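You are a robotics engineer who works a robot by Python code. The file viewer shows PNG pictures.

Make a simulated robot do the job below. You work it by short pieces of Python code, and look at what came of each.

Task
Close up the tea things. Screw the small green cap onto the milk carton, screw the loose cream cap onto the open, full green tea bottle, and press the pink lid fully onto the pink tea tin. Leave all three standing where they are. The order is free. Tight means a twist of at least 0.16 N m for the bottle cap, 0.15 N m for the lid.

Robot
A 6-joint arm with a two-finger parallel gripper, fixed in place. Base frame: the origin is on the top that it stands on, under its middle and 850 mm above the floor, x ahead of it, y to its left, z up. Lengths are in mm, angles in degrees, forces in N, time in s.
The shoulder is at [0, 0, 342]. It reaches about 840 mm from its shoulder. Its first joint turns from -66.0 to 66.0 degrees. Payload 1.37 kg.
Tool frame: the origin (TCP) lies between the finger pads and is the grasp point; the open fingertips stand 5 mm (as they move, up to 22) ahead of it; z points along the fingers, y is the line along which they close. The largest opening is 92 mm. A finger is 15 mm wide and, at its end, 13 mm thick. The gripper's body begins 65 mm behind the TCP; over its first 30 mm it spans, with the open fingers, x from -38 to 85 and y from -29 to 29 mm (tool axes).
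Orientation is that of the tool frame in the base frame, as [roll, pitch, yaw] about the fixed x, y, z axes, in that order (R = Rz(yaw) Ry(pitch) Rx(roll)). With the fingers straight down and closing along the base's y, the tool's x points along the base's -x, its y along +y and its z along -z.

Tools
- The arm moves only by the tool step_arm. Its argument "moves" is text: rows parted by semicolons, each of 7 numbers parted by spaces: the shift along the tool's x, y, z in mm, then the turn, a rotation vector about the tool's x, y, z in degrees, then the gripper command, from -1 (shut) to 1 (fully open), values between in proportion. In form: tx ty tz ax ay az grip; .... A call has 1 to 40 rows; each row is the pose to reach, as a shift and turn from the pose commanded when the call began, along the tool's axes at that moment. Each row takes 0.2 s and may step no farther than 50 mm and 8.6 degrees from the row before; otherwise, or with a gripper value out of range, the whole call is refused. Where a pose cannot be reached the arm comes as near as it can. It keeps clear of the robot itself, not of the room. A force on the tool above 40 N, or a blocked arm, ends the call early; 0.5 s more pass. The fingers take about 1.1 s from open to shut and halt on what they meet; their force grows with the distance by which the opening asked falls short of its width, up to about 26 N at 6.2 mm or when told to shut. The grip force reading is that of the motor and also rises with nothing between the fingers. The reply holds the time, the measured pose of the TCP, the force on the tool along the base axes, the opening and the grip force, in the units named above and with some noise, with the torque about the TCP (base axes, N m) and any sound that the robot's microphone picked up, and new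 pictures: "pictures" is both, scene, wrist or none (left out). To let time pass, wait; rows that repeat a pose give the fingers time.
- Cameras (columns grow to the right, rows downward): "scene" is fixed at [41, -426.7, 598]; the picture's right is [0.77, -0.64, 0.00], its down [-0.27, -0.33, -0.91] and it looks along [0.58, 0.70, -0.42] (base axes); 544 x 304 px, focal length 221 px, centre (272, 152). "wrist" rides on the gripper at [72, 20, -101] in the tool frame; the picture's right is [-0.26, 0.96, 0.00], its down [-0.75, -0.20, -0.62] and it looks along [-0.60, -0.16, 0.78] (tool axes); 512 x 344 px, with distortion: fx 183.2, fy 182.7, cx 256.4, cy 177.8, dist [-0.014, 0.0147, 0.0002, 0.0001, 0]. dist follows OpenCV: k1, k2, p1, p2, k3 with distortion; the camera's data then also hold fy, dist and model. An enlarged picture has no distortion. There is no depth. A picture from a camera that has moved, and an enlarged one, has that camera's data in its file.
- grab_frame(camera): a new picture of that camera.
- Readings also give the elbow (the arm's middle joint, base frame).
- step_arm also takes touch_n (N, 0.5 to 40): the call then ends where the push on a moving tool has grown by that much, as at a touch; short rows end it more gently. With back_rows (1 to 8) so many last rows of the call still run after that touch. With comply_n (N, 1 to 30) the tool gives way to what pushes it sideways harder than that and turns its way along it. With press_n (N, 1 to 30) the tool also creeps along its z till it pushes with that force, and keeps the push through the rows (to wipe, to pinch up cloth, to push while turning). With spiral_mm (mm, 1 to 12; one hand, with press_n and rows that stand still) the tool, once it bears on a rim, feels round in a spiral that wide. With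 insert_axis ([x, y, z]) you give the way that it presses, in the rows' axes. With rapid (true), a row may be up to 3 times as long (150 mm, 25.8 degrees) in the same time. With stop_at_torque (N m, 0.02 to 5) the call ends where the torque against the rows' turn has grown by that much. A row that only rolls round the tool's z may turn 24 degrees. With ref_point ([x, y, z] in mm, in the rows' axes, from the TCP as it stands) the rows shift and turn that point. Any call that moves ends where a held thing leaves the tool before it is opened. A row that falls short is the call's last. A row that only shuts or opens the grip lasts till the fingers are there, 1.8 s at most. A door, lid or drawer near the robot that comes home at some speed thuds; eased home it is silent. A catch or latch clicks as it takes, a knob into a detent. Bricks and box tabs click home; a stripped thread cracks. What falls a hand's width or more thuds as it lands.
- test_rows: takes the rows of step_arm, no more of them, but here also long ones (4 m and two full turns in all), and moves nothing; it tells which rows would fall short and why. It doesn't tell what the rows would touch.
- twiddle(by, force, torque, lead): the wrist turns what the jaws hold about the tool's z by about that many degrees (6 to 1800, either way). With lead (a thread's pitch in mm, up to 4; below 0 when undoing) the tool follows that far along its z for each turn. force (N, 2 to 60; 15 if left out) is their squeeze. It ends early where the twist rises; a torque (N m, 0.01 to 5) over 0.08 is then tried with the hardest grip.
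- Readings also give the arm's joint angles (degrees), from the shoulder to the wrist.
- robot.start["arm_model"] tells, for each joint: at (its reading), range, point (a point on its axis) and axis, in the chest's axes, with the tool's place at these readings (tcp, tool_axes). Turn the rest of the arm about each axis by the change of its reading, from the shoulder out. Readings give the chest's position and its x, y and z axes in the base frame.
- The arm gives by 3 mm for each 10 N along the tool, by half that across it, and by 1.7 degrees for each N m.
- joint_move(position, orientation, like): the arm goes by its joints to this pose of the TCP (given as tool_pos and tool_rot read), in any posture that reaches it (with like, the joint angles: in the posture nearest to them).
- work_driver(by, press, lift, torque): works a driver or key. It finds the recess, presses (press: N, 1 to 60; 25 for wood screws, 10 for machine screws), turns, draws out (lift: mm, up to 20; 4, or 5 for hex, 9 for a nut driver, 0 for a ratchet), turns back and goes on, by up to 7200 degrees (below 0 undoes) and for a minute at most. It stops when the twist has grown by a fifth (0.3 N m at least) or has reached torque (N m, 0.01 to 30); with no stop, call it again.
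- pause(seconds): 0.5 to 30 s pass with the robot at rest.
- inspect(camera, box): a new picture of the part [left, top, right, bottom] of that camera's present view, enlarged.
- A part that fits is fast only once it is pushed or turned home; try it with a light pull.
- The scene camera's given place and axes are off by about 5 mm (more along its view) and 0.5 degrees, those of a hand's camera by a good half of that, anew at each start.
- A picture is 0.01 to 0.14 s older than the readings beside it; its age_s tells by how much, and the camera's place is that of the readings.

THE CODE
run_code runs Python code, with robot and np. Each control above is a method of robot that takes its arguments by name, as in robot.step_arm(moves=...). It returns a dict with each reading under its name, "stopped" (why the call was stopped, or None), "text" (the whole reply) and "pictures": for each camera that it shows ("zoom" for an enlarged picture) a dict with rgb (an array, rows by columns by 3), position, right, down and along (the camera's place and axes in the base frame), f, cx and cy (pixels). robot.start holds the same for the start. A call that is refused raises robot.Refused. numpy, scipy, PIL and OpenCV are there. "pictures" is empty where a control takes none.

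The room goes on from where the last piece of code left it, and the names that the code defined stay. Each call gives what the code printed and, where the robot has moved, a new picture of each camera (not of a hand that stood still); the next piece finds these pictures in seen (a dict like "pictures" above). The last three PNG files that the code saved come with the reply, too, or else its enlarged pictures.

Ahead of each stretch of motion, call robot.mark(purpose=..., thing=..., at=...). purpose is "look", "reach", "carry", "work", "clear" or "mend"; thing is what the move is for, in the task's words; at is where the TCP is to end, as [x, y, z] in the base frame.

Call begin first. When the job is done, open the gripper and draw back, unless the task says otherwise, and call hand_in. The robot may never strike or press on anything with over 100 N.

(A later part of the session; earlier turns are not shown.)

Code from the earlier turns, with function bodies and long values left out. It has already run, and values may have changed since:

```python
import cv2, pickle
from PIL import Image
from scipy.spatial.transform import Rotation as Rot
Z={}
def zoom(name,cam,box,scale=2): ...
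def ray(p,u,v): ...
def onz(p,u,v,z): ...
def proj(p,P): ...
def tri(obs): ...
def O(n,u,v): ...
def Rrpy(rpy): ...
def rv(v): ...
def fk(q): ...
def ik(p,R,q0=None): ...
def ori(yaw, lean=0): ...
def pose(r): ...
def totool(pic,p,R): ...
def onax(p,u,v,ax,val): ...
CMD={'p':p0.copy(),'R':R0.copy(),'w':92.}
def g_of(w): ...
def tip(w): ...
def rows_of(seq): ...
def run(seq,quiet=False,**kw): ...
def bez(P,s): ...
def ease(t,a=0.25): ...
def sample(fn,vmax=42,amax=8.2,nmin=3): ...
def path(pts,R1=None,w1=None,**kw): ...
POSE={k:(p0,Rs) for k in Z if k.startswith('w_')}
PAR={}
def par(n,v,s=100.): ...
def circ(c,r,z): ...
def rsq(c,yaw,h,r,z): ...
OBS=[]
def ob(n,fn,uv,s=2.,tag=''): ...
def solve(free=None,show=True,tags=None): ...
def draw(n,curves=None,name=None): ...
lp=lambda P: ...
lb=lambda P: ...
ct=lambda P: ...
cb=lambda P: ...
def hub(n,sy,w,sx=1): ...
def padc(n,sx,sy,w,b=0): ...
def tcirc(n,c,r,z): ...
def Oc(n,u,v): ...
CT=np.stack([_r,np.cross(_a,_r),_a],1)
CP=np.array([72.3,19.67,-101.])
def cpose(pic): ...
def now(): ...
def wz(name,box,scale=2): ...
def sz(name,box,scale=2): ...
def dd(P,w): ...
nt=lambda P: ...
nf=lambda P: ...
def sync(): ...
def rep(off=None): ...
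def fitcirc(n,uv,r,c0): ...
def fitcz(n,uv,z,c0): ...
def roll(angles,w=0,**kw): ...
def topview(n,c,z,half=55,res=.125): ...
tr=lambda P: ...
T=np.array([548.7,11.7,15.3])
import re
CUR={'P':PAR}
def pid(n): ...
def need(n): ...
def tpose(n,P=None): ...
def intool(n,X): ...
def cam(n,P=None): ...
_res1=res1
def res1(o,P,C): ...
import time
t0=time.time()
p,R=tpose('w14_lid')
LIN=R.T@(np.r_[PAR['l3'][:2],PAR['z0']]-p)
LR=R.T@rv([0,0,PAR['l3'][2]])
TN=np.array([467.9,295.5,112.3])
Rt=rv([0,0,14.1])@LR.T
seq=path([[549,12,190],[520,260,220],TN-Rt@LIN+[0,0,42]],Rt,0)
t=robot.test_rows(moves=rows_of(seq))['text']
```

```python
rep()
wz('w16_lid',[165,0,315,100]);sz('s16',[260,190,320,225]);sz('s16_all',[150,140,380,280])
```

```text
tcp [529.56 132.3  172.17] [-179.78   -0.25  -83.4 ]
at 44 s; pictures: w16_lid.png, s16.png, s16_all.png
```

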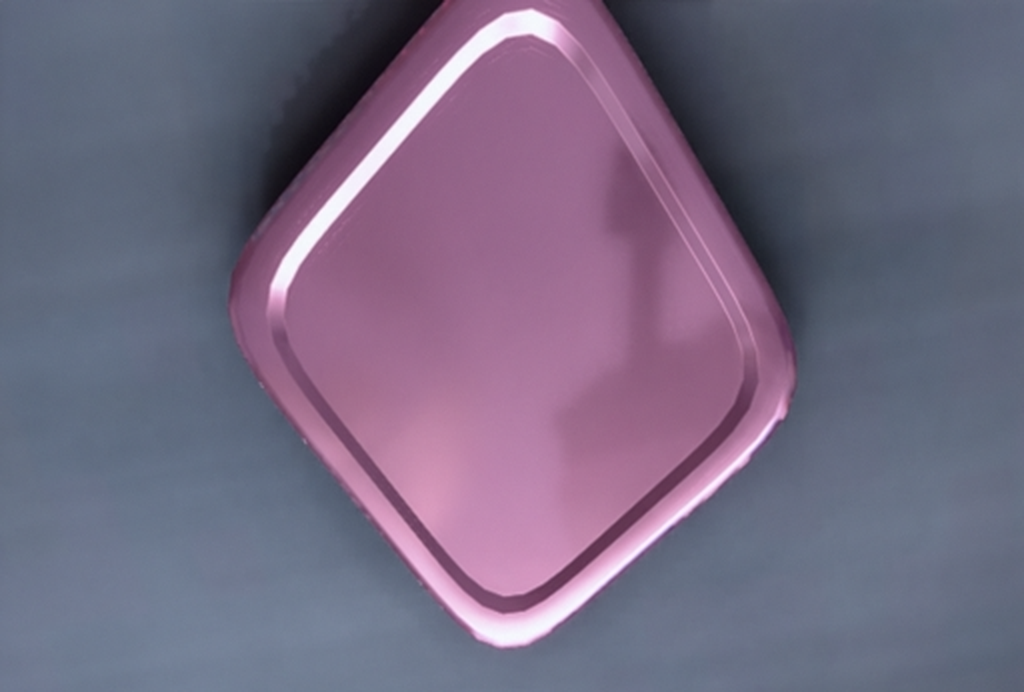

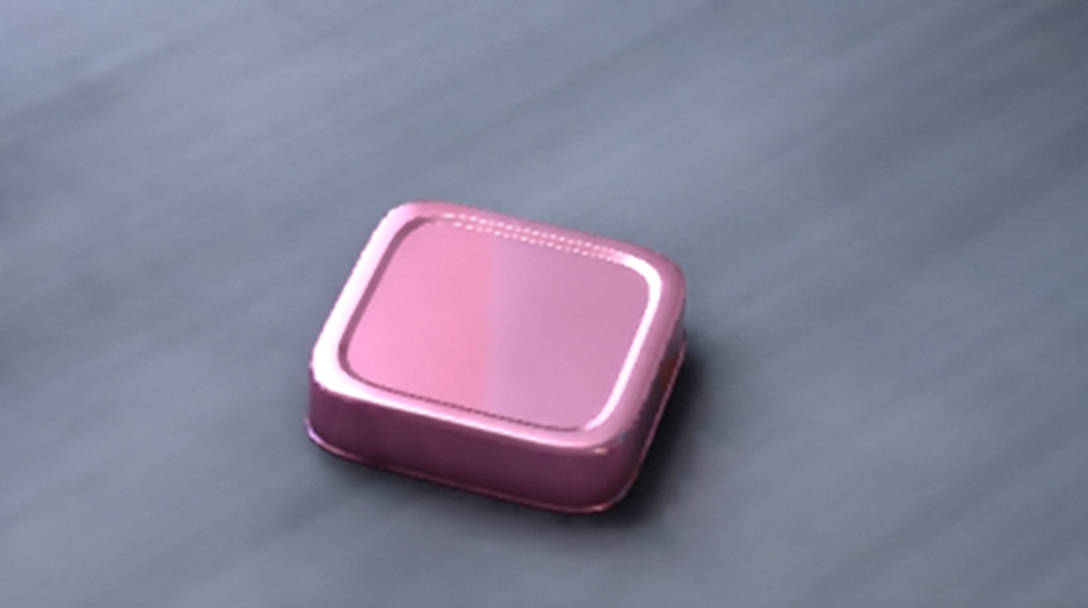

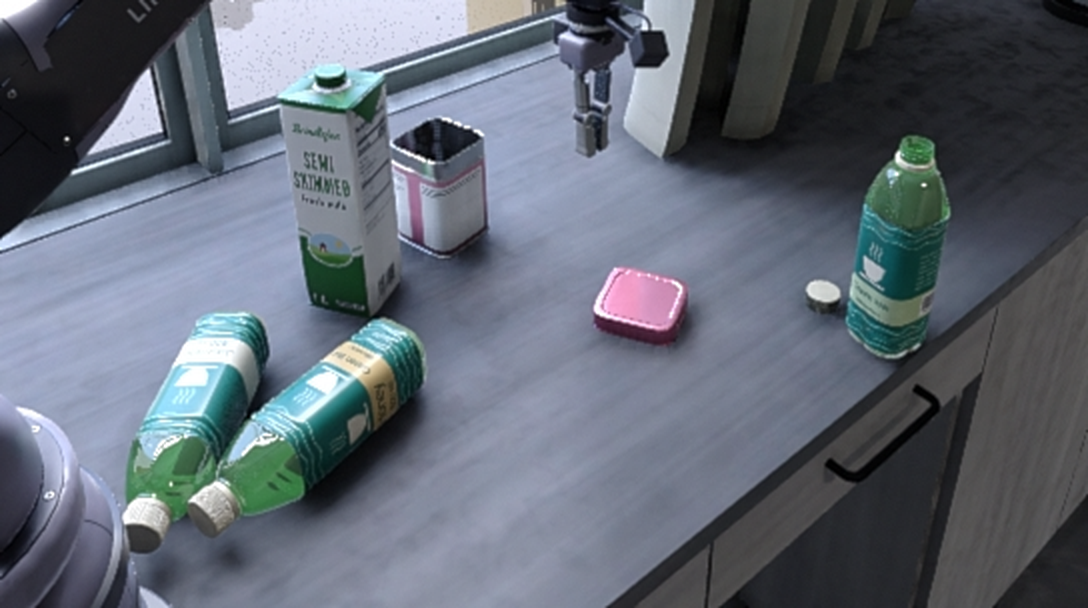

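```python
par('l4',[540,60,30]);need('w16_lid')
ob('w16_lid',lambda P:rsq(P['l4'],P['l4'][2],*P['lp']),[(285,310),(295,272),(390,155),(470,64),(528,35),(560,52),(650,190),(735,332),(742,375),(715,425),(620,515),(545,583),(508,596),(470,578),(380,470),(297,358)],3,'l4')
ob('s16',lambda P:rsq(P['l4'],P['l4'][2],*P['lb'],P['z0'][0]+.7),[(305,428),(330,452),(450,487),(570,514),(620,500),(660,410)],3,'l4')
solve(['l4','o16'],tags=['l4'])
w=81.4
def padpoly(n,sy,w): return np.vstack([padc(n,sx,sy,w,b)(PAR) for sx,b in[(1,0),(-1,0),(-1,1),(1,1),(1,0)]])
print(padpoly('w14_lid',1,w))
draw('w14_lid',[padpoly('w14_lid',1,w),padpoly('w14_lid',-1,w),rsq(PAR['l3'],0,38,14,16)])
draw('s16',[rsq(PAR['l4'],PAR['l4'][2],38,14,z) for z in (2,16)])
```

```text
l4 [540.25  72.39  30.42] +- [0.4  0.39 0.54]
o16 [-0.36  0.01  0.4  -0.    0.01 -0.  ] +- [0.42 0.4  0.53 0.06 0.06 0.06]
w16_lid l4 1.3; s16 l4 1.3
[[508.32   5.68   6.51]
 [508.35  19.97   6.49]
 [506.85  20.02  40.67]
 [506.82   5.72  40.69]
 [508.32   5.68   6.51]]
at 44 s; pictures: d_w14_lid.png, d_s16.png
```

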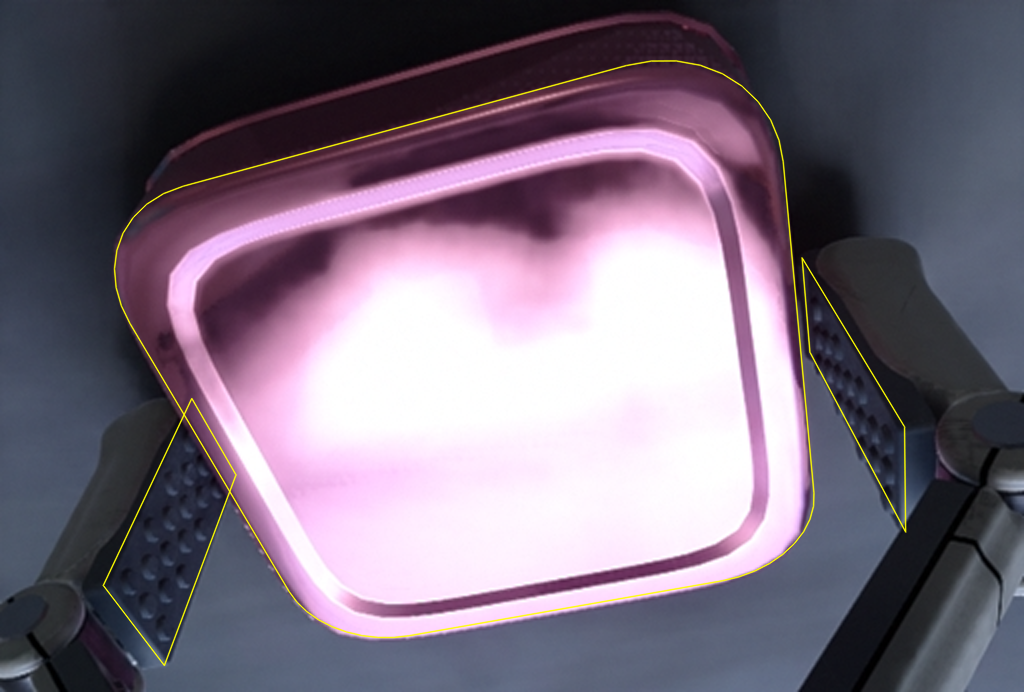

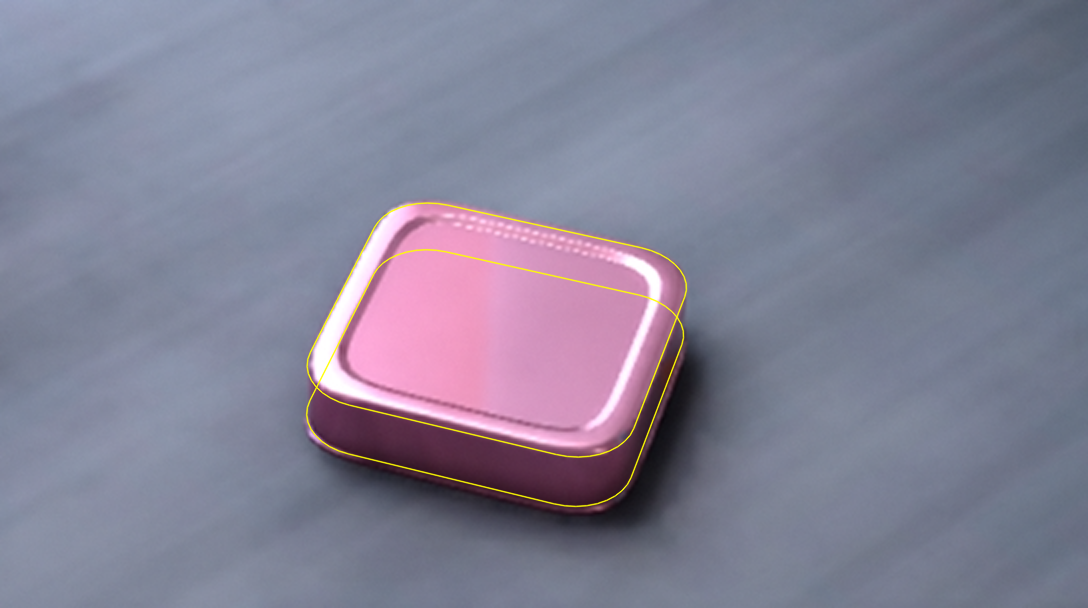

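```python
sync();T=np.array([540.3,72.3,12.0]);Rg=ori(120.4);CMD['w']=92
robot.mark(purpose='mend',thing='pink lid',at=list(T))
seq=path([T+[0,0,130],T+[0,0,60],T],Rg,92,vmax=26)
print(len(seq))
r=run(seq);rep()
wz('w17_lid',[165,95,355,225])
if abs(r['force'][2])<3 and not r['stopped']:
    r=run([(T,Rg,0)]);rep()
wz('w18_lid',[165,95,355,225]);sz('s18',[255,187,325,227])
```

```text
10
clock: 46.4
tool_pos: [540.8, 71.4, 11.6]
tool_rot: [179.9, 0.1, -59.5]
force: [0.6, -1.1, -0.5]
moment: [0.05, 0.02, 0.01]
grip_width: 91.8
gripper_force: 0.0
joint angles: [-7.5, 73.8, 0.0, 69.3, 0.3, 37.1, -113.3]
elbow: [351.4, 44.5, 416.6]
joints allow a turn about the tool's z of: [280.0, -60.0]
chest position: [-1.1, 1.2, 341.8]
chest axes: [[1.0, 0.0, 0.0], [0.0, 1.0, 0.0], [0.0, 0.0, 1.0]]
tcp [541.09  72.71  12.16] [-180.      0.13  -59.3 ] 
clock: 47.5
tool_pos: [540.8, 71.2, 11.5]
tool_rot: [-180.0, 0.1, -59.5]
force: [0.4, -0.3, 0.4]
mean force: [-0.03, -0.19, 0.12]
moment: [0.01, -0.02, 0.0]
grip_width: 81.7
gripper_force: 25.4
joint angles: [-7.5, 73.8, 0.0, 69.3, 0.3, 37.0, -113.3]
elbow: [351.4, 44.5, 416.6]
joints allow a turn about the tool's z of: [280.0, -60.0]
chest position: [-1.1, 1.2, 341.8]
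chest axes: [[1.0, 0.0, 0.0], [0.0, 1.0, 0.0], [0.0, 0.0, 1.0]]
tcp [541.08  72.51  12.15] [-179.95    0.1   -59.3 ]
at 48 s; pictures: scene, wrist, w17_lid.png, w18_lid.png, s18.png
```

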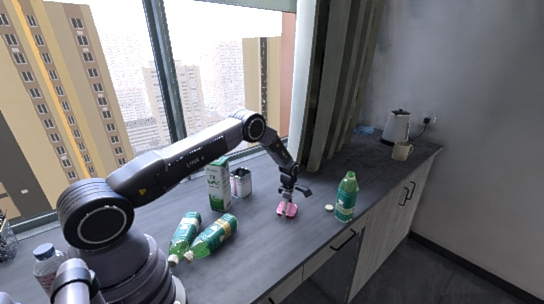

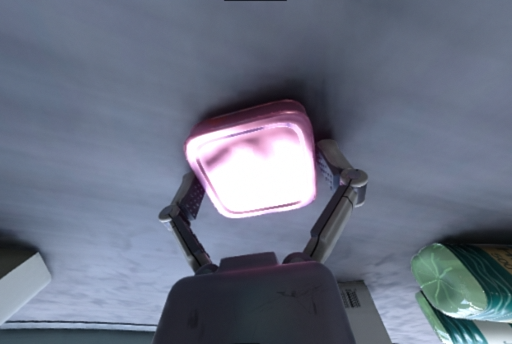

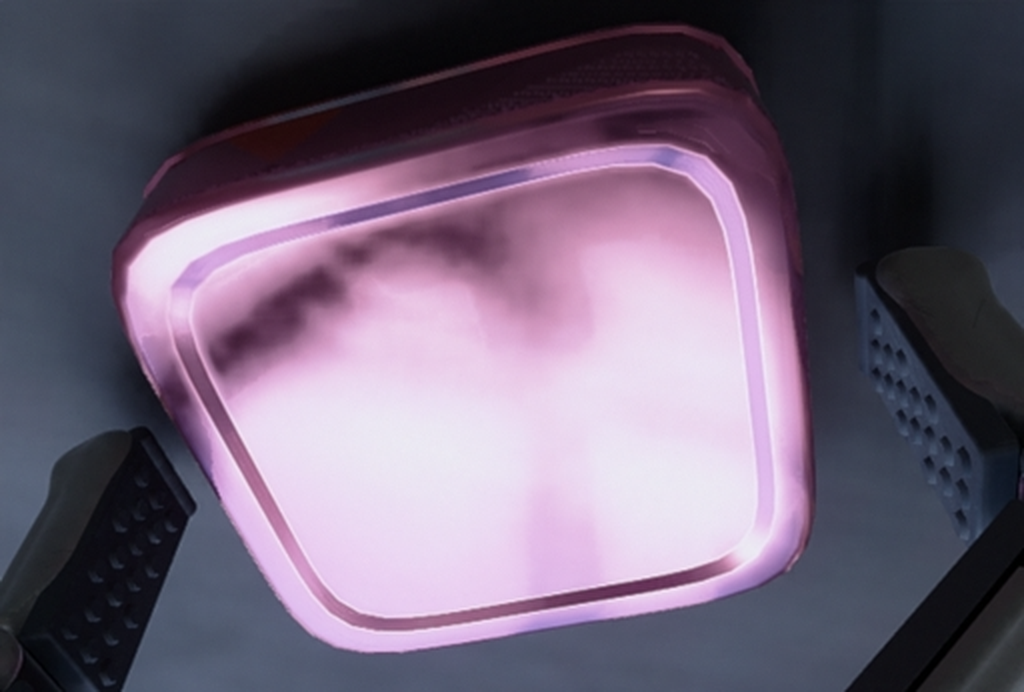

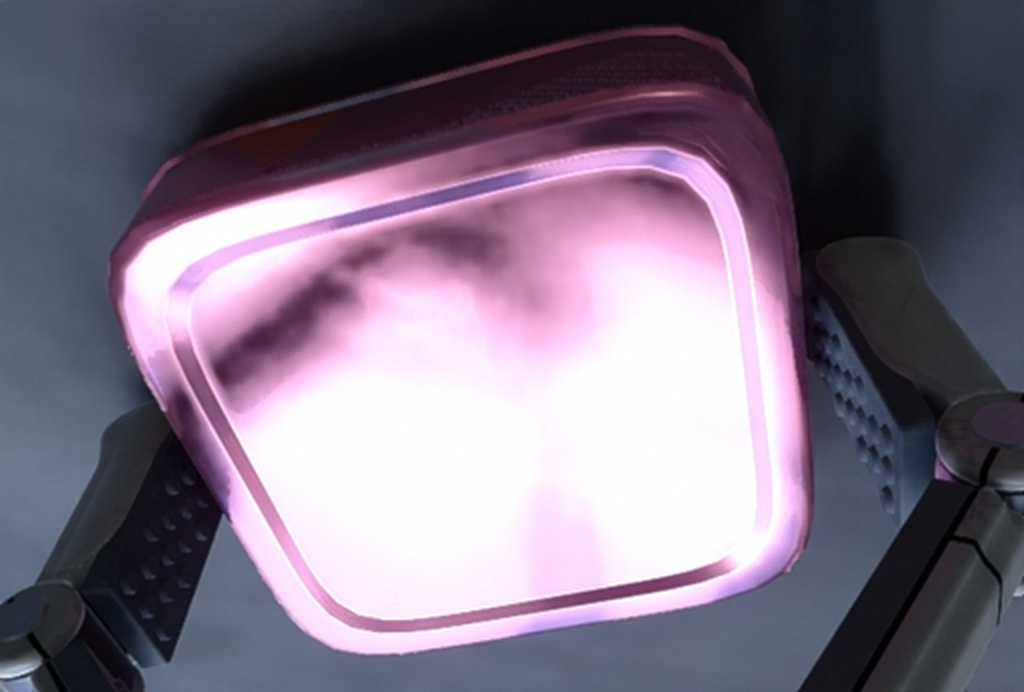

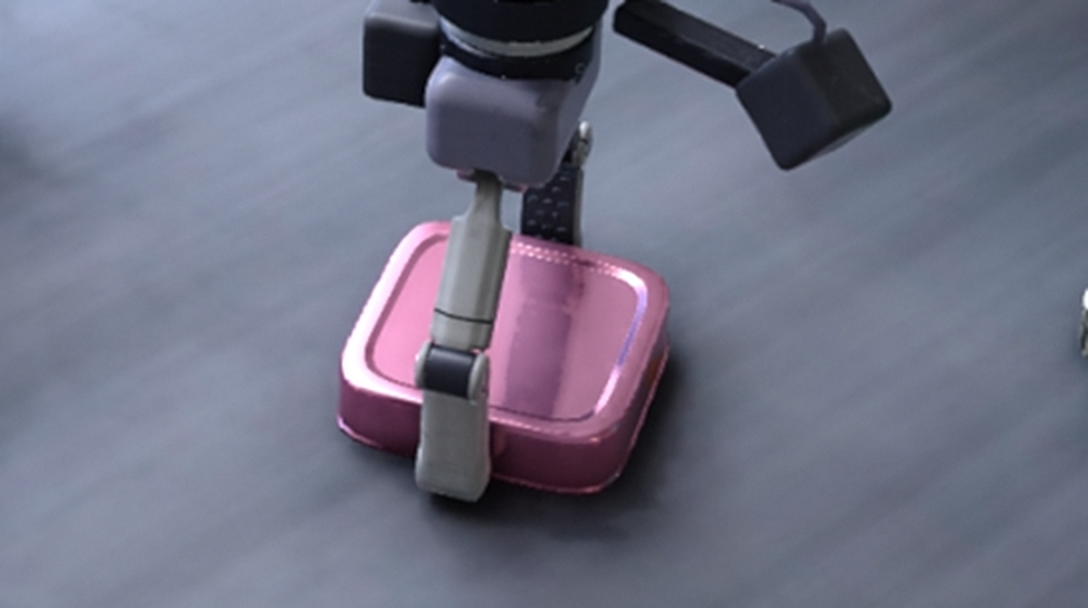

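```python
robot.mark(purpose='carry',thing='pink lid',at=[468,296,124])
seq=path([[540,72,40],[520,150,50]],ori(114),0,vmax=20)
r=run(seq);rep()
wz('w19_lid',[165,95,355,225])
def diff(a,b):
    A=cv2.cvtColor(Z[a]['rgb'],cv2.COLOR_RGB2GRAY);B=cv2.cvtColor(Z[b]['rgb'],cv2.COLOR_RGB2GRAY)
    im=Image.fromarray(np.stack([A,B,B],2));im.resize((im.width*2,im.height*2),Image.LANCZOS).save('diff.png')
diff('w18_lid','w19_lid')
```

```text
clock: 49.7
tool_pos: [520.1, 149.1, 50.3]
tool_rot: [-179.9, 0.1, -65.9]
force: [0.0, -0.6, -1.1]
moment: [-0.01, 0.02, 0.0]
grip_width: 81.7
gripper_force: 26.1
joint angles: [-15.9, 68.1, 0.0, 74.0, 0.4, 37.9, -98.6]
elbow: [330.9, 97.0, 447.3]
joints allow a turn about the tool's z of: [270.0, -70.0]
chest position: [-1.1, 1.2, 341.8]
chest axes: [[1.0, 0.0, 0.0], [0.0, 1.0, 0.0], [0.0, 0.0, 1.0]]
tcp [519.86 149.68  50.93] [179.96   0.19 -65.77]
at 50 s; pictures: scene, wrist, w19_lid.png, diff.png
```

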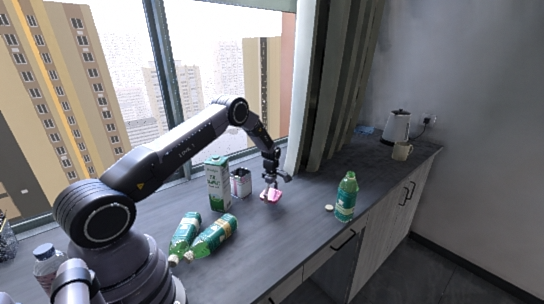

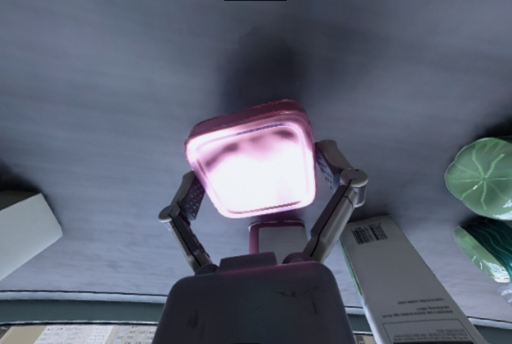

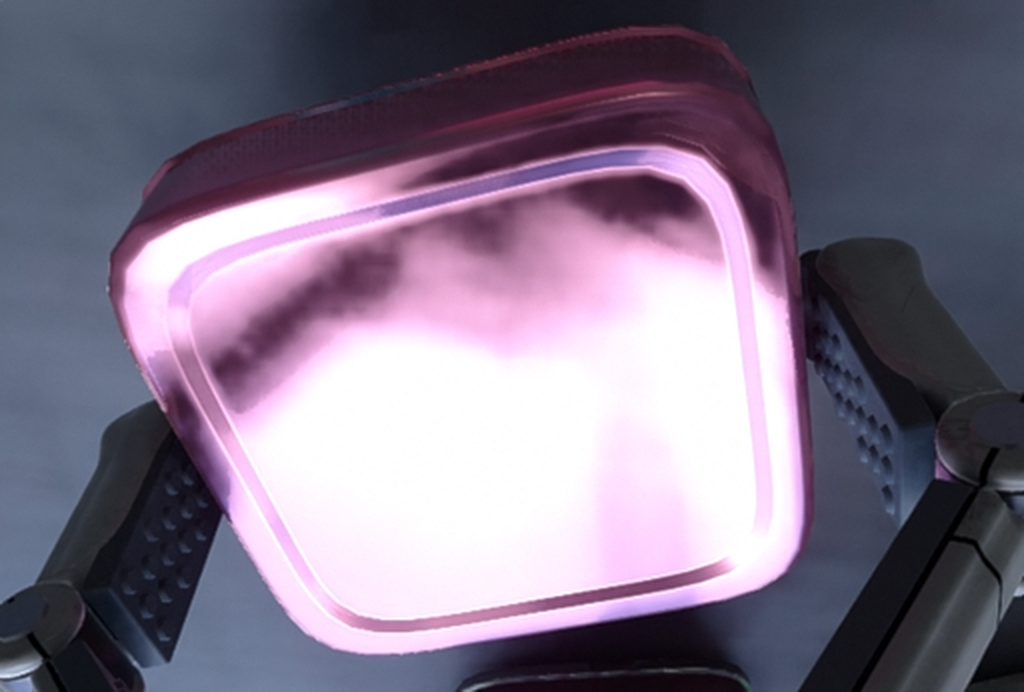

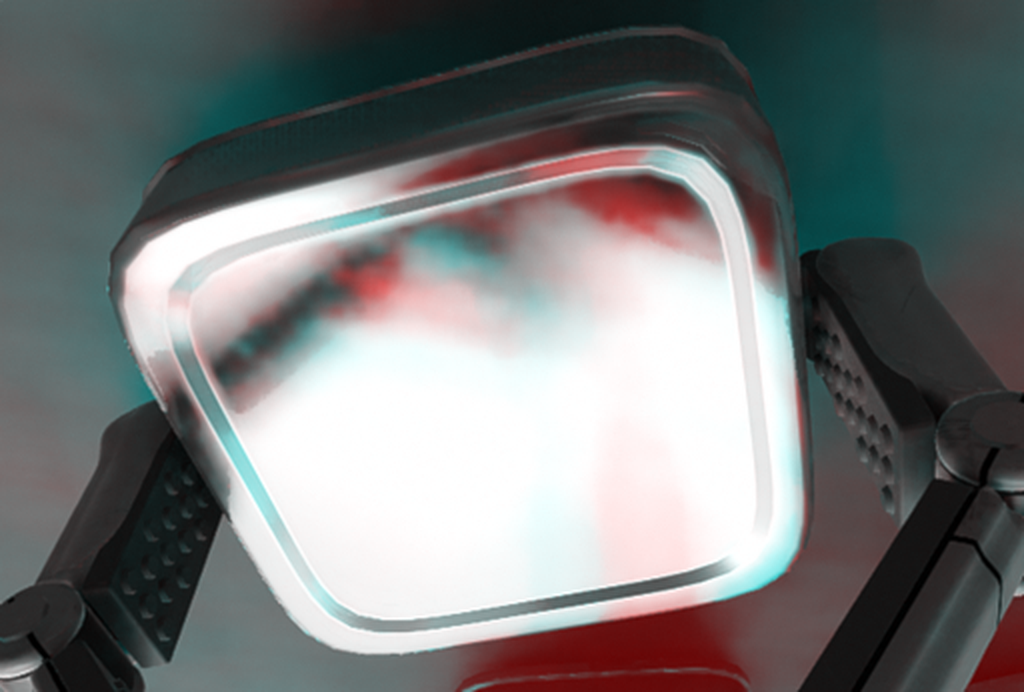

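```python
par('lh',[0,0,12,0,0,0],np.array([10,10,10,.3,.3,3]))
LR0=Rrpy([180,0,-90])
def lidin(n,X,P): return intool(n,np.atleast_2d(X)@(rv(P['lh'][3:])@LR0).T+P['lh'][:3])
ob('w18_lid',lambda P:lidin('w18_lid',rsq([0,0],0,*P['lp'])-[0,0,P['z0'][0]],P),[(194,293),(216,270),(256,251),(430,208),(605,168),(655,167),(694,186),(718,229),(738,350),(757,497),(749,538),(714,565),(560,594),(420,618),(368,617),(331,591),(258,465),(190,335)],2.5,'lh')
ob('w18_lid',lambda P:lidin('w18_lid',rsq([0,0],0,*P['lb'],.7),P),[(167,160),(212,134),(420,80),(625,27),(677,26),(720,40)],2.5,'lh')
solve(['lh'],tags=['lh'])
LIN=PAR['lh'][:3].copy();LR=rv(PAR['lh'][3:])@LR0
Rt=rv([0,0,14.1])@LR.T
seq=path([[515,165,175],[495,250,180],TN-Rt@LIN+[0,0,40]],Rt,0,vmax=25)
print([tuple(int(x) for x in s[0]) for s in seq])
r=run(seq);rep(LIN)
wz('w20_tin',[165,65,355,225]);sz('s20',[212,150,272,190]);wz('w20_rim',[195,70,315,150])
```

```text
lh [ 0.37  0.08 12.55 -0.23 -0.14  0.52] +- [0.15 0.12 0.25 0.28 0.24 0.31]
w18_lid lh 1.5; w18_lid lh 1.4
[(519, 150, 54), (519, 152, 66), (517, 157, 86), (515, 165, 108), (512, 176, 128), (508, 189, 144), (504, 203, 155), (499, 219, 163), (494, 235, 168), (488, 250, 170), (482, 266, 170), (476, 280, 168), (471, 289, 166), (468, 294, 165), (467, 295, 164)]
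clock: 52.9
tool_pos: [468.2, 295.3, 164.2]
tool_rot: [-179.8, -0.2, -75.0]
force: [0.7, 0.0, -0.6]
moment: [-0.02, -0.01, 0.03]
grip_width: 81.7
gripper_force: 25.2
joint angles: [-32.2, 56.6, 0.0, 72.6, -0.3, 50.7, -72.6]
elbow: [267.1, 166.8, 513.7]
joints allow a turn about the tool's z of: [240.0, -100.0]
chest position: [-1.1, 1.2, 341.8]
chest axes: [[1.0, 0.0, 0.0], [0.0, 1.0, 0.0], [0.0, 0.0, 1.0]]
tcp [468.68 296.61 166.17] [-179.84   -0.23  -74.86] ('held', array([468.75, 296.19, 153.62]))
at 53 s; pictures: scene, wrist, w20_tin.png, s20.png, w20_rim.png
```

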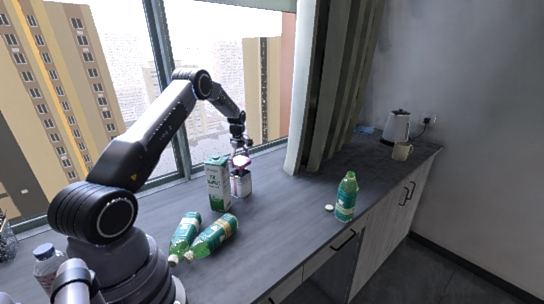

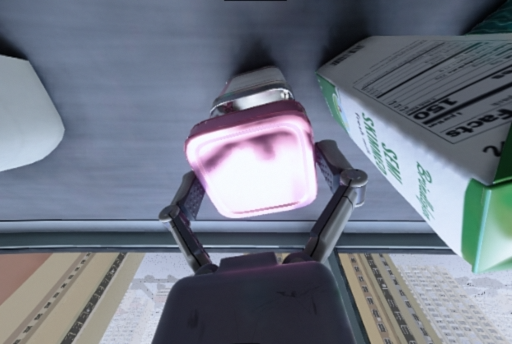

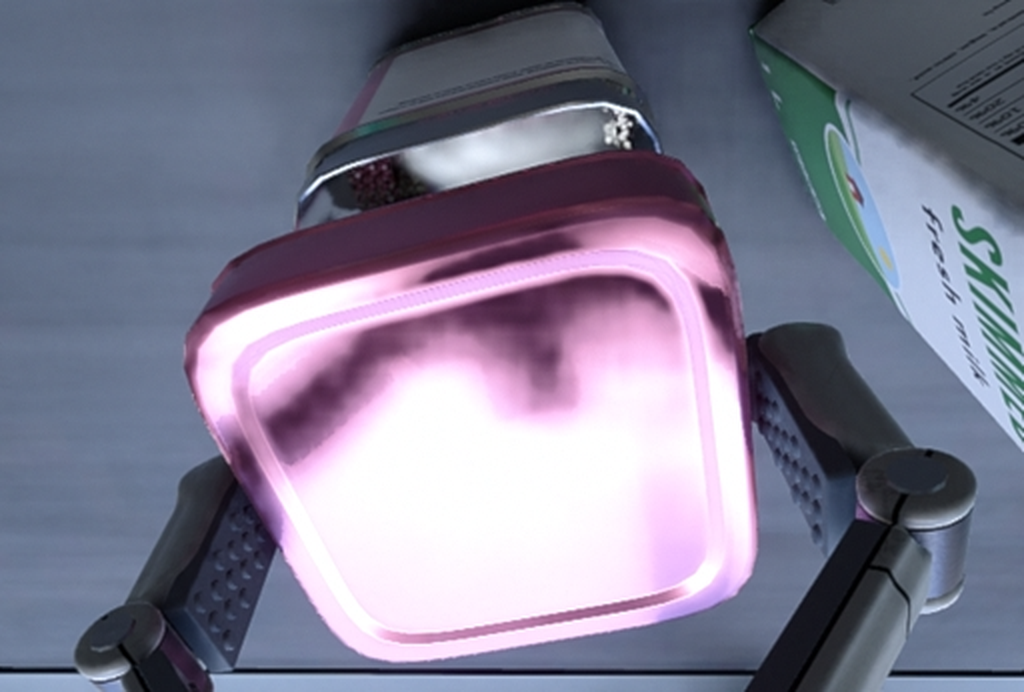

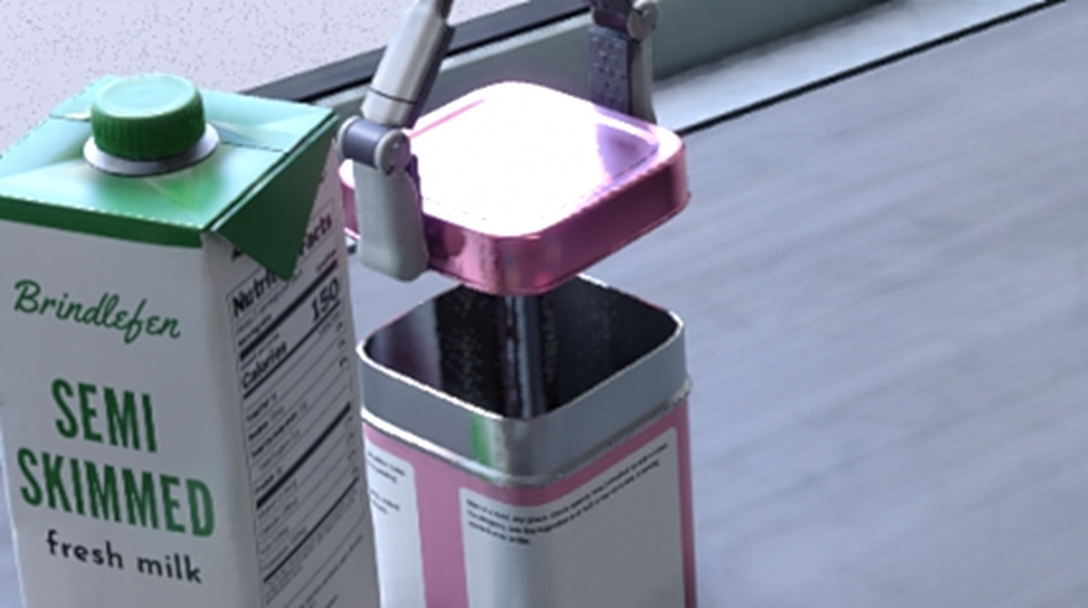

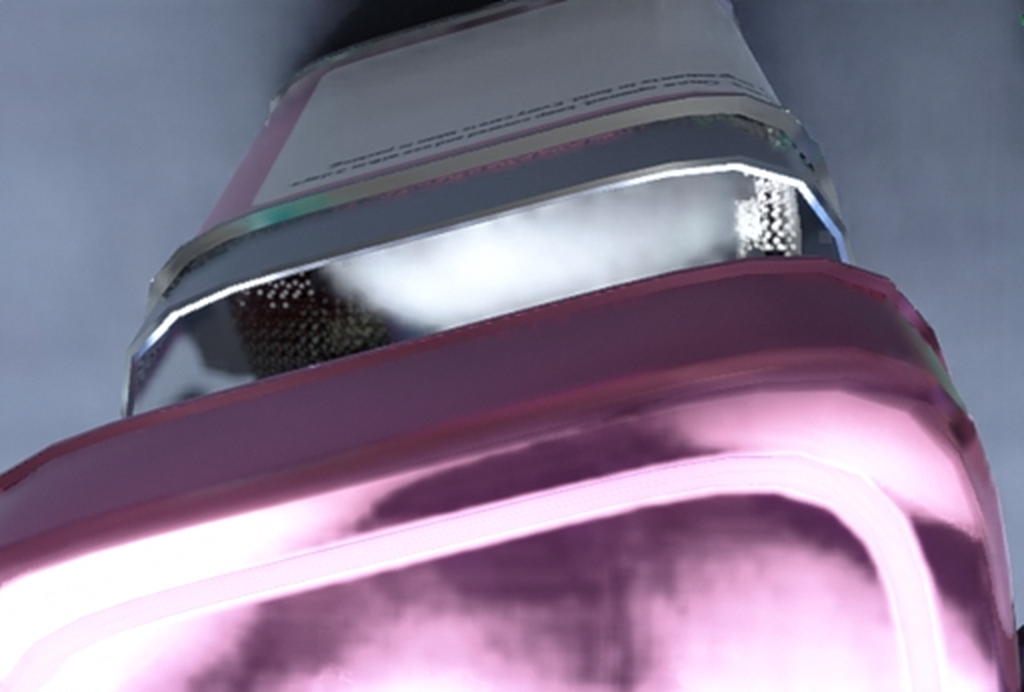

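```python
need('w20_rim')
ob('w20_rim',tr,[(127,405),(131,355),(169,319),(228,291),(300,270),(400,243),(500,215),(600,189),(670,171),(737,166),(799,184),(838,230)],2.5,'tin')
ob('w20_rim',lambda P:lidin('w20_rim',rsq([0,0],0,*P['lb'],.7),P),[(53,445),(200,399),(400,342),(600,290),(740,258),(826,257),(889,279)],3,'lh')
ob('s20',lambda P:lidin('s20',rsq([0,0],0,*P['lb'],.7),P),[(450,277),(520,297),(560,284),(620,248),(675,216),(691,195)],3,'lh')
ob('s15',tr,[(361,349),(380,367),(430,391),(490,417),(520,420),(550,411),(610,375),(670,341),(682,324),(665,306),(600,279),(550,262),(520,259),(490,270),(430,303),(380,331)],2,'tin')
solve(['t','tr','lh','o20','o3','o8','o0'],tags=['tin','lh'])
p,R=tpose('w20_rim');LIN=PAR['lh'][:3].copy();LR=rv(PAR['lh'][3:])@LR0
print('lid',p+R@LIN,Rot.from_matrix(R@LR).as_euler('xyz',degrees=True))
draw('w20_rim');draw('s20',[tr(PAR),lidin('s20',rsq([0,0],0,*PAR['lb'],.7),PAR),rsq(PAR['t'],PAR['t'][2],37.5,15,94)])
```

```text
t [468.03 295.54  14.01] +- [0.28 0.43 0.26]
tr [ 36.17  13.71 112.35] +- [0.16 0.47 0.32]
lh [ 0.36  0.1  12.6  -0.19 -0.17  0.46] +- [0.12 0.11 0.23 0.26 0.23 0.24]
o20 [ 0.1  -1.19 -0.78  0.   -0.   -0.  ] +- [0.3  0.4  0.47 0.06 0.06 0.06]
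o3 [ 0.03  0.48  0.    0.01 -0.    0.01] +- [0.34 0.45 0.58 0.06 0.06 0.06]
o8 [ 0.22 -0.4  -0.01 -0.01 -0.01 -0.01] +- [0.36 0.42 0.56 0.06 0.06 0.06]
o0 [ 0.28  0.07  0.21  0.02 -0.01 -0.02] +- [0.52 0.53 0.53 0.05 0.06 0.05]
s_tin tin 2.9; w3_tin tin 2.2; w8_tin tin 1.9; w_carton tin 2.0; w18_lid lh 1.5; w18_lid lh 1.5; w20_rim tin 2.3; w20_rim lh 2.7; s20 lh 1.6; s15 tin 2.2
lid [468.82 295.01 152.79] [-0.06  0.02 14.69]
at 53 s; pictures: d_w20_rim.png, d_s20.png
```

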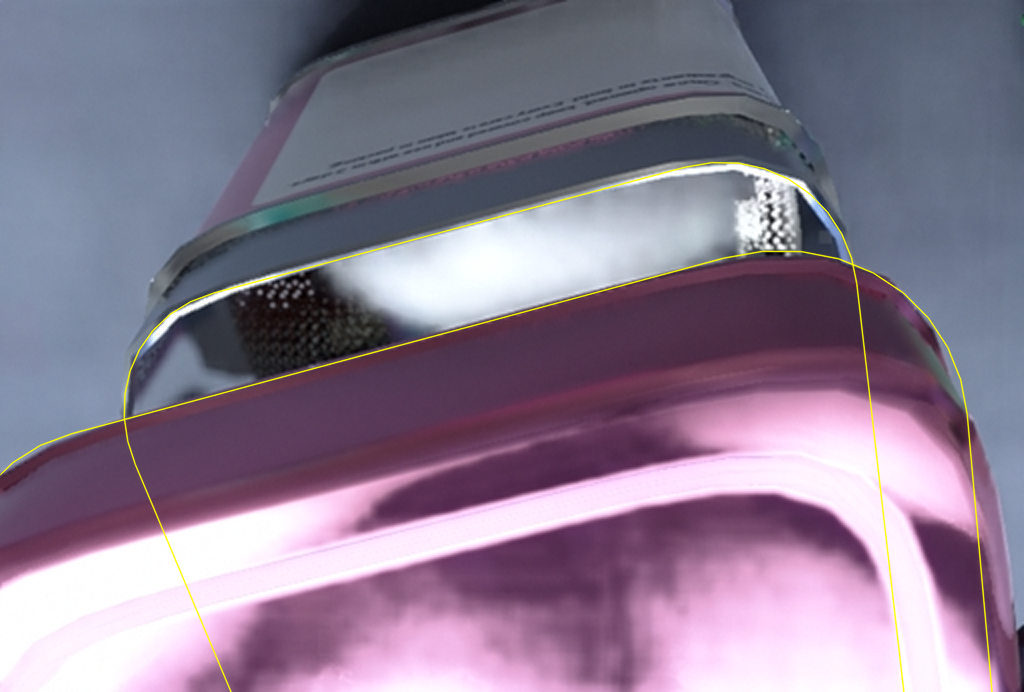

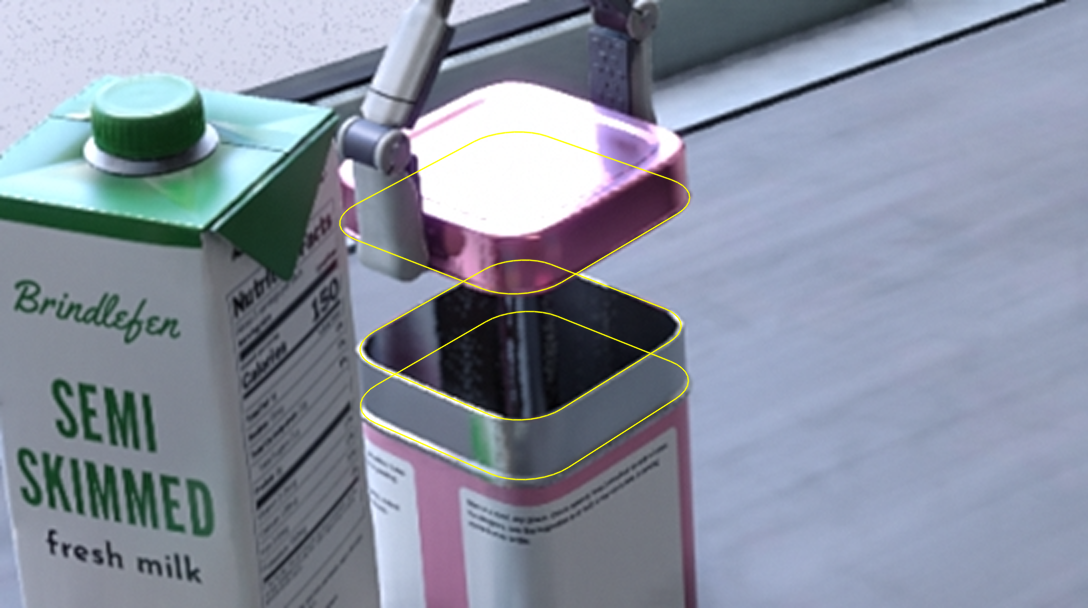

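```python
CMD['p'],CMD['R']=tpose('w20_rim');CMD['w']=0
TN=np.array([468.0,295.5,112.35]);Rt=rv([0,0,14.05])@LR.T;B=TN-Rt@LIN
r=run(path([B+[0,0,20],B+[0,0,6]],Rt,0,vmax=16),quiet=True);rep(LIN)
r=run([(B+[0,0,z],Rt,0) for z in np.arange(4,-19,-2)],touch_n=5);rep(LIN)
wz('w21_rim',[175,75,335,180]);sz('s21',[212,150,272,190])
```

```text
tcp [468.29 297.2  131.6 ] [-179.83   -0.28  -75.99] ('held', array([468.33, 296.78, 119.  ]))
clock: 57.0
tool_pos: [468.2, 294.9, 110.8]
tool_rot: [-179.9, -0.2, -76.0]
force: [-0.5, -1.3, 1.0]
moment: [0.05, 0.01, 0.0]
grip_width: 81.7
gripper_force: 25.9
joint angles: [-32.3, 62.3, 0.0, 72.3, -0.3, 45.4, -71.5]
elbow: [277.7, 177.8, 482.4]
joints allow a turn about the tool's z of: [240.0, -100.0]
chest position: [-1.1, 1.2, 341.8]
chest axes: [[1.0, 0.0, 0.0], [0.0, 1.0, 0.0], [0.0, 0.0, 1.0]]
stopped in row 12: the force on the tool changed by as much as was asked; the commanded pose now lies on the row's line, as far along as the tool got
tcp [469.61 295.55 112.78] [-179.88   -0.12  -76.05] ('held', array([469.63, 295.16, 100.18]))
at 57 s; pictures: scene, wrist, w21_rim.png, s21.png
```

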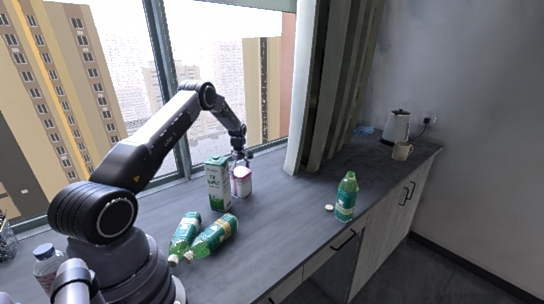

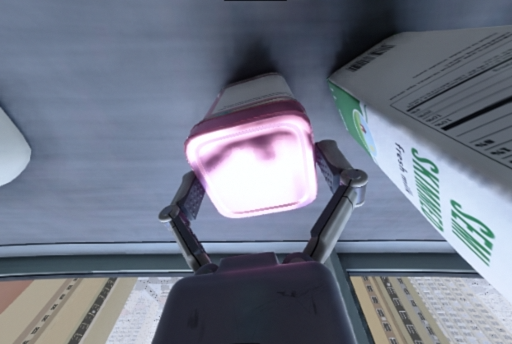

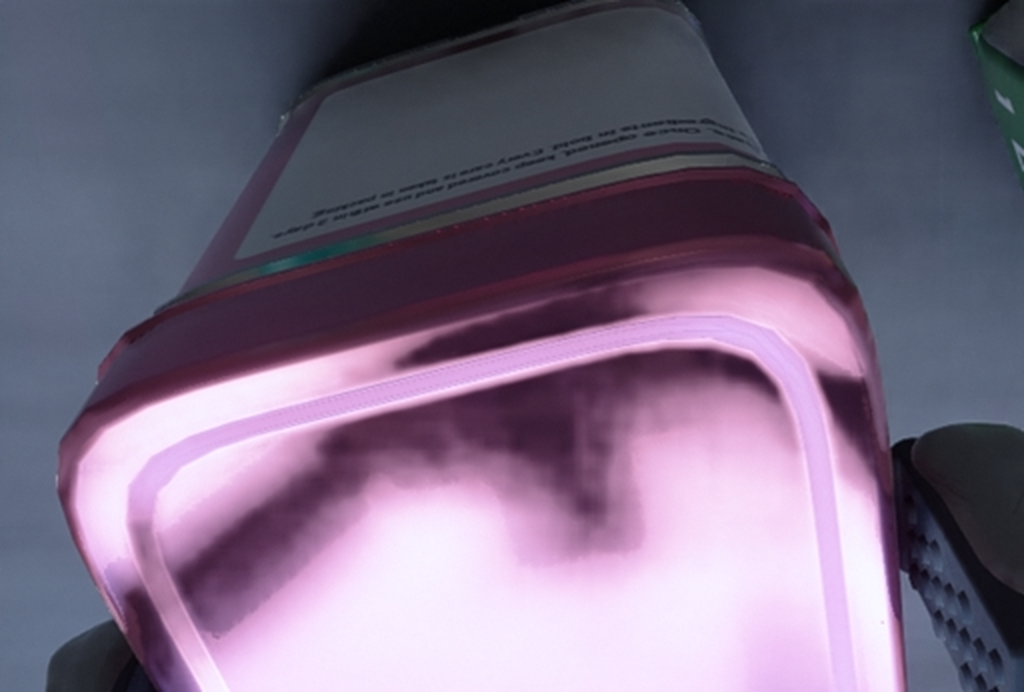

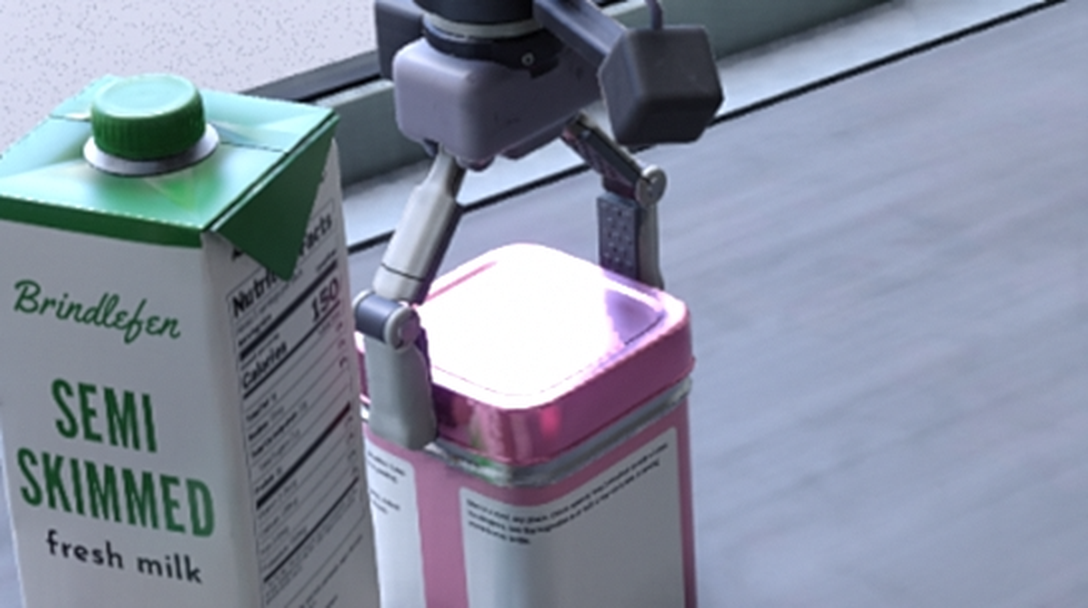

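```python
robot.mark(purpose='work',thing='pink lid',at=[468,295.5,107.5])
r=roll([0]*8,press_n=24);rep(LIN)
wz('w22_rim',[175,75,335,180]);sz('s22',[212,150,272,190]);diff('w21_rim','w22_rim')
```

```text
clock: 58.8
tool_pos: [469.0, 295.3, 93.0]
tool_rot: [-179.8, -0.2, -76.0]
force: [-1.6, -0.6, 13.1]
mean force: [-2.31, -1.83, 12.11]
moment: [-0.03, -0.01, -0.02]
grip_width: 80.4
gripper_force: 24.5
joint angles: [-32.4, 64.4, 0.0, 71.8, -0.4, 43.7, -71.3]
elbow: [284.7, 181.3, 471.0]
joints allow a turn about the tool's z of: [240.0, -100.0]
chest position: [-1.1, 1.2, 341.8]
chest axes: [[1.0, 0.0, 0.0001], [0.0, 1.0, 0.0001], [-0.0001, -0.0001, 1.0]]
heard: snap
tcp [468.26 297.19  92.95] [-179.76   -0.19  -75.98] ('held', array([468.31, 296.79,  80.34]))
at 59 s; pictures: scene, wrist, w22_rim.png, s22.png, diff.png
```

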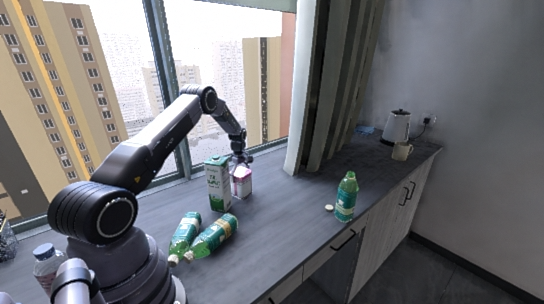

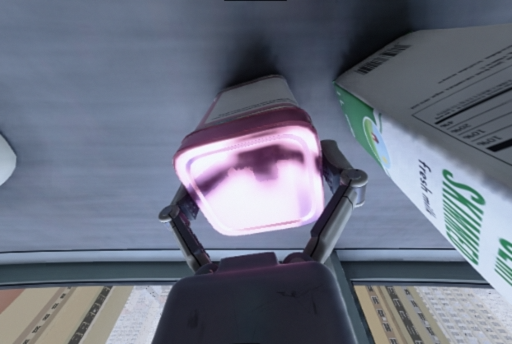

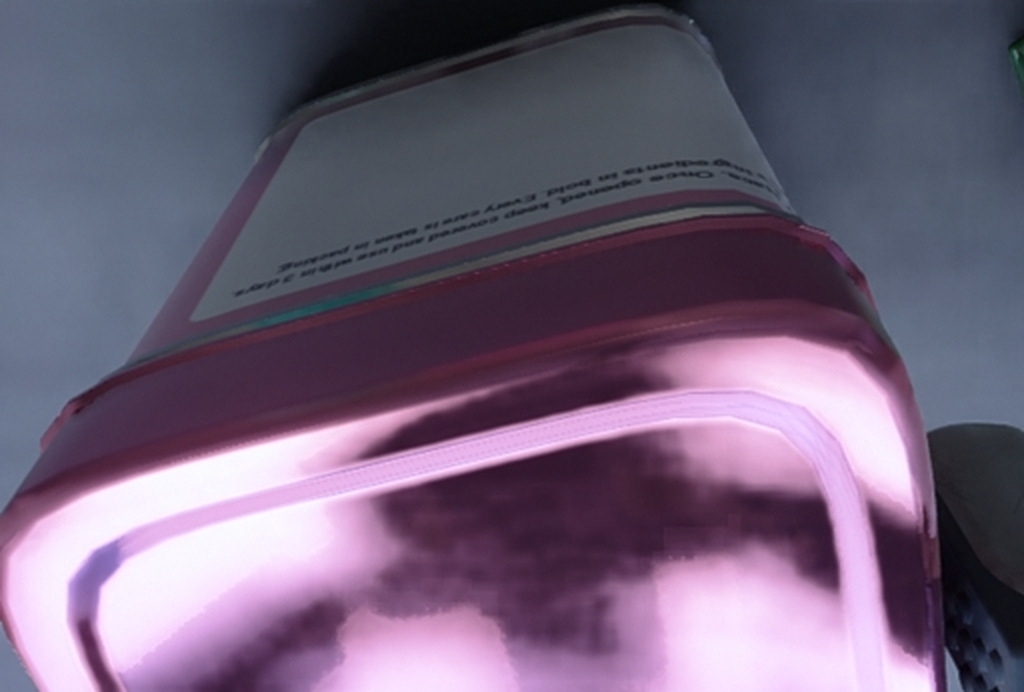

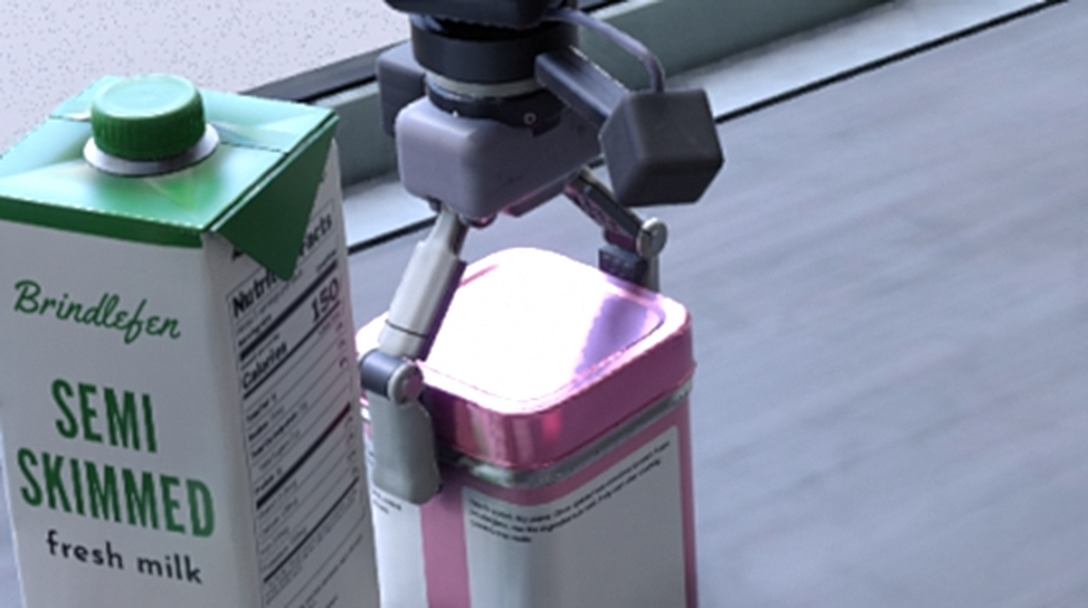

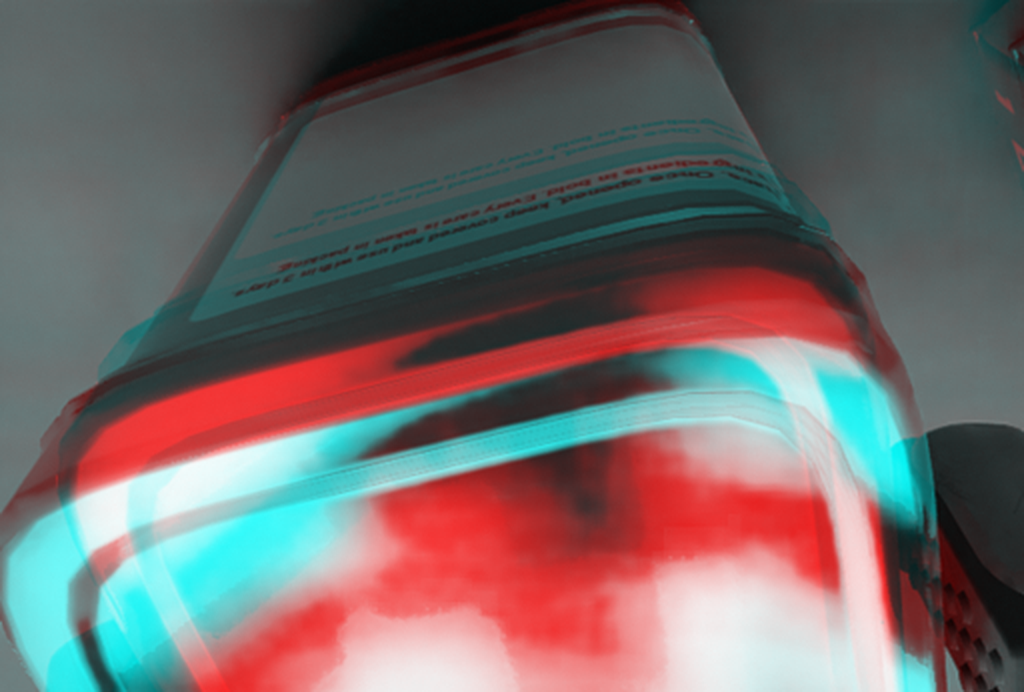

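```python
sz('s22_tin',[218,163,263,188])
for n,uv in [('s21',[(460,447),(520,465),(560,451),(620,413),(675,380),(694,360)]),('s22',[(460,450),(520,469),(560,455),(620,417),(675,385),(695,366)])]:
    par('lz',98);ob(n,lambda P:rsq(P['t'],P['t'][2],*P['lb'],P['lz'][0]+.7),uv,2,'x');solve(['lz'],tags=['x']);OBS.pop();PAR.pop('lz')
draw('s22_tin',[rsq(PAR['t'],PAR['t'][2],*PAR['lb'],98.5),rsq(PAR['t'],PAR['t'][2],*PAR['lp'][:2],97.8+16.8)])
draw('s_tin',[rsq(PAR['t'],PAR['t'][2],36.5,14,96),rsq(PAR['t'],PAR['t'][2],36.5,14,91)])
```

```text
lz [100.18] +- [0.42]
s21 x 2.5
lz [98.81] +- [0.4]
s22 x 2.3
at 59 s; pictures: s22_tin.png, d_s22_tin.png, d_s_tin.png
```

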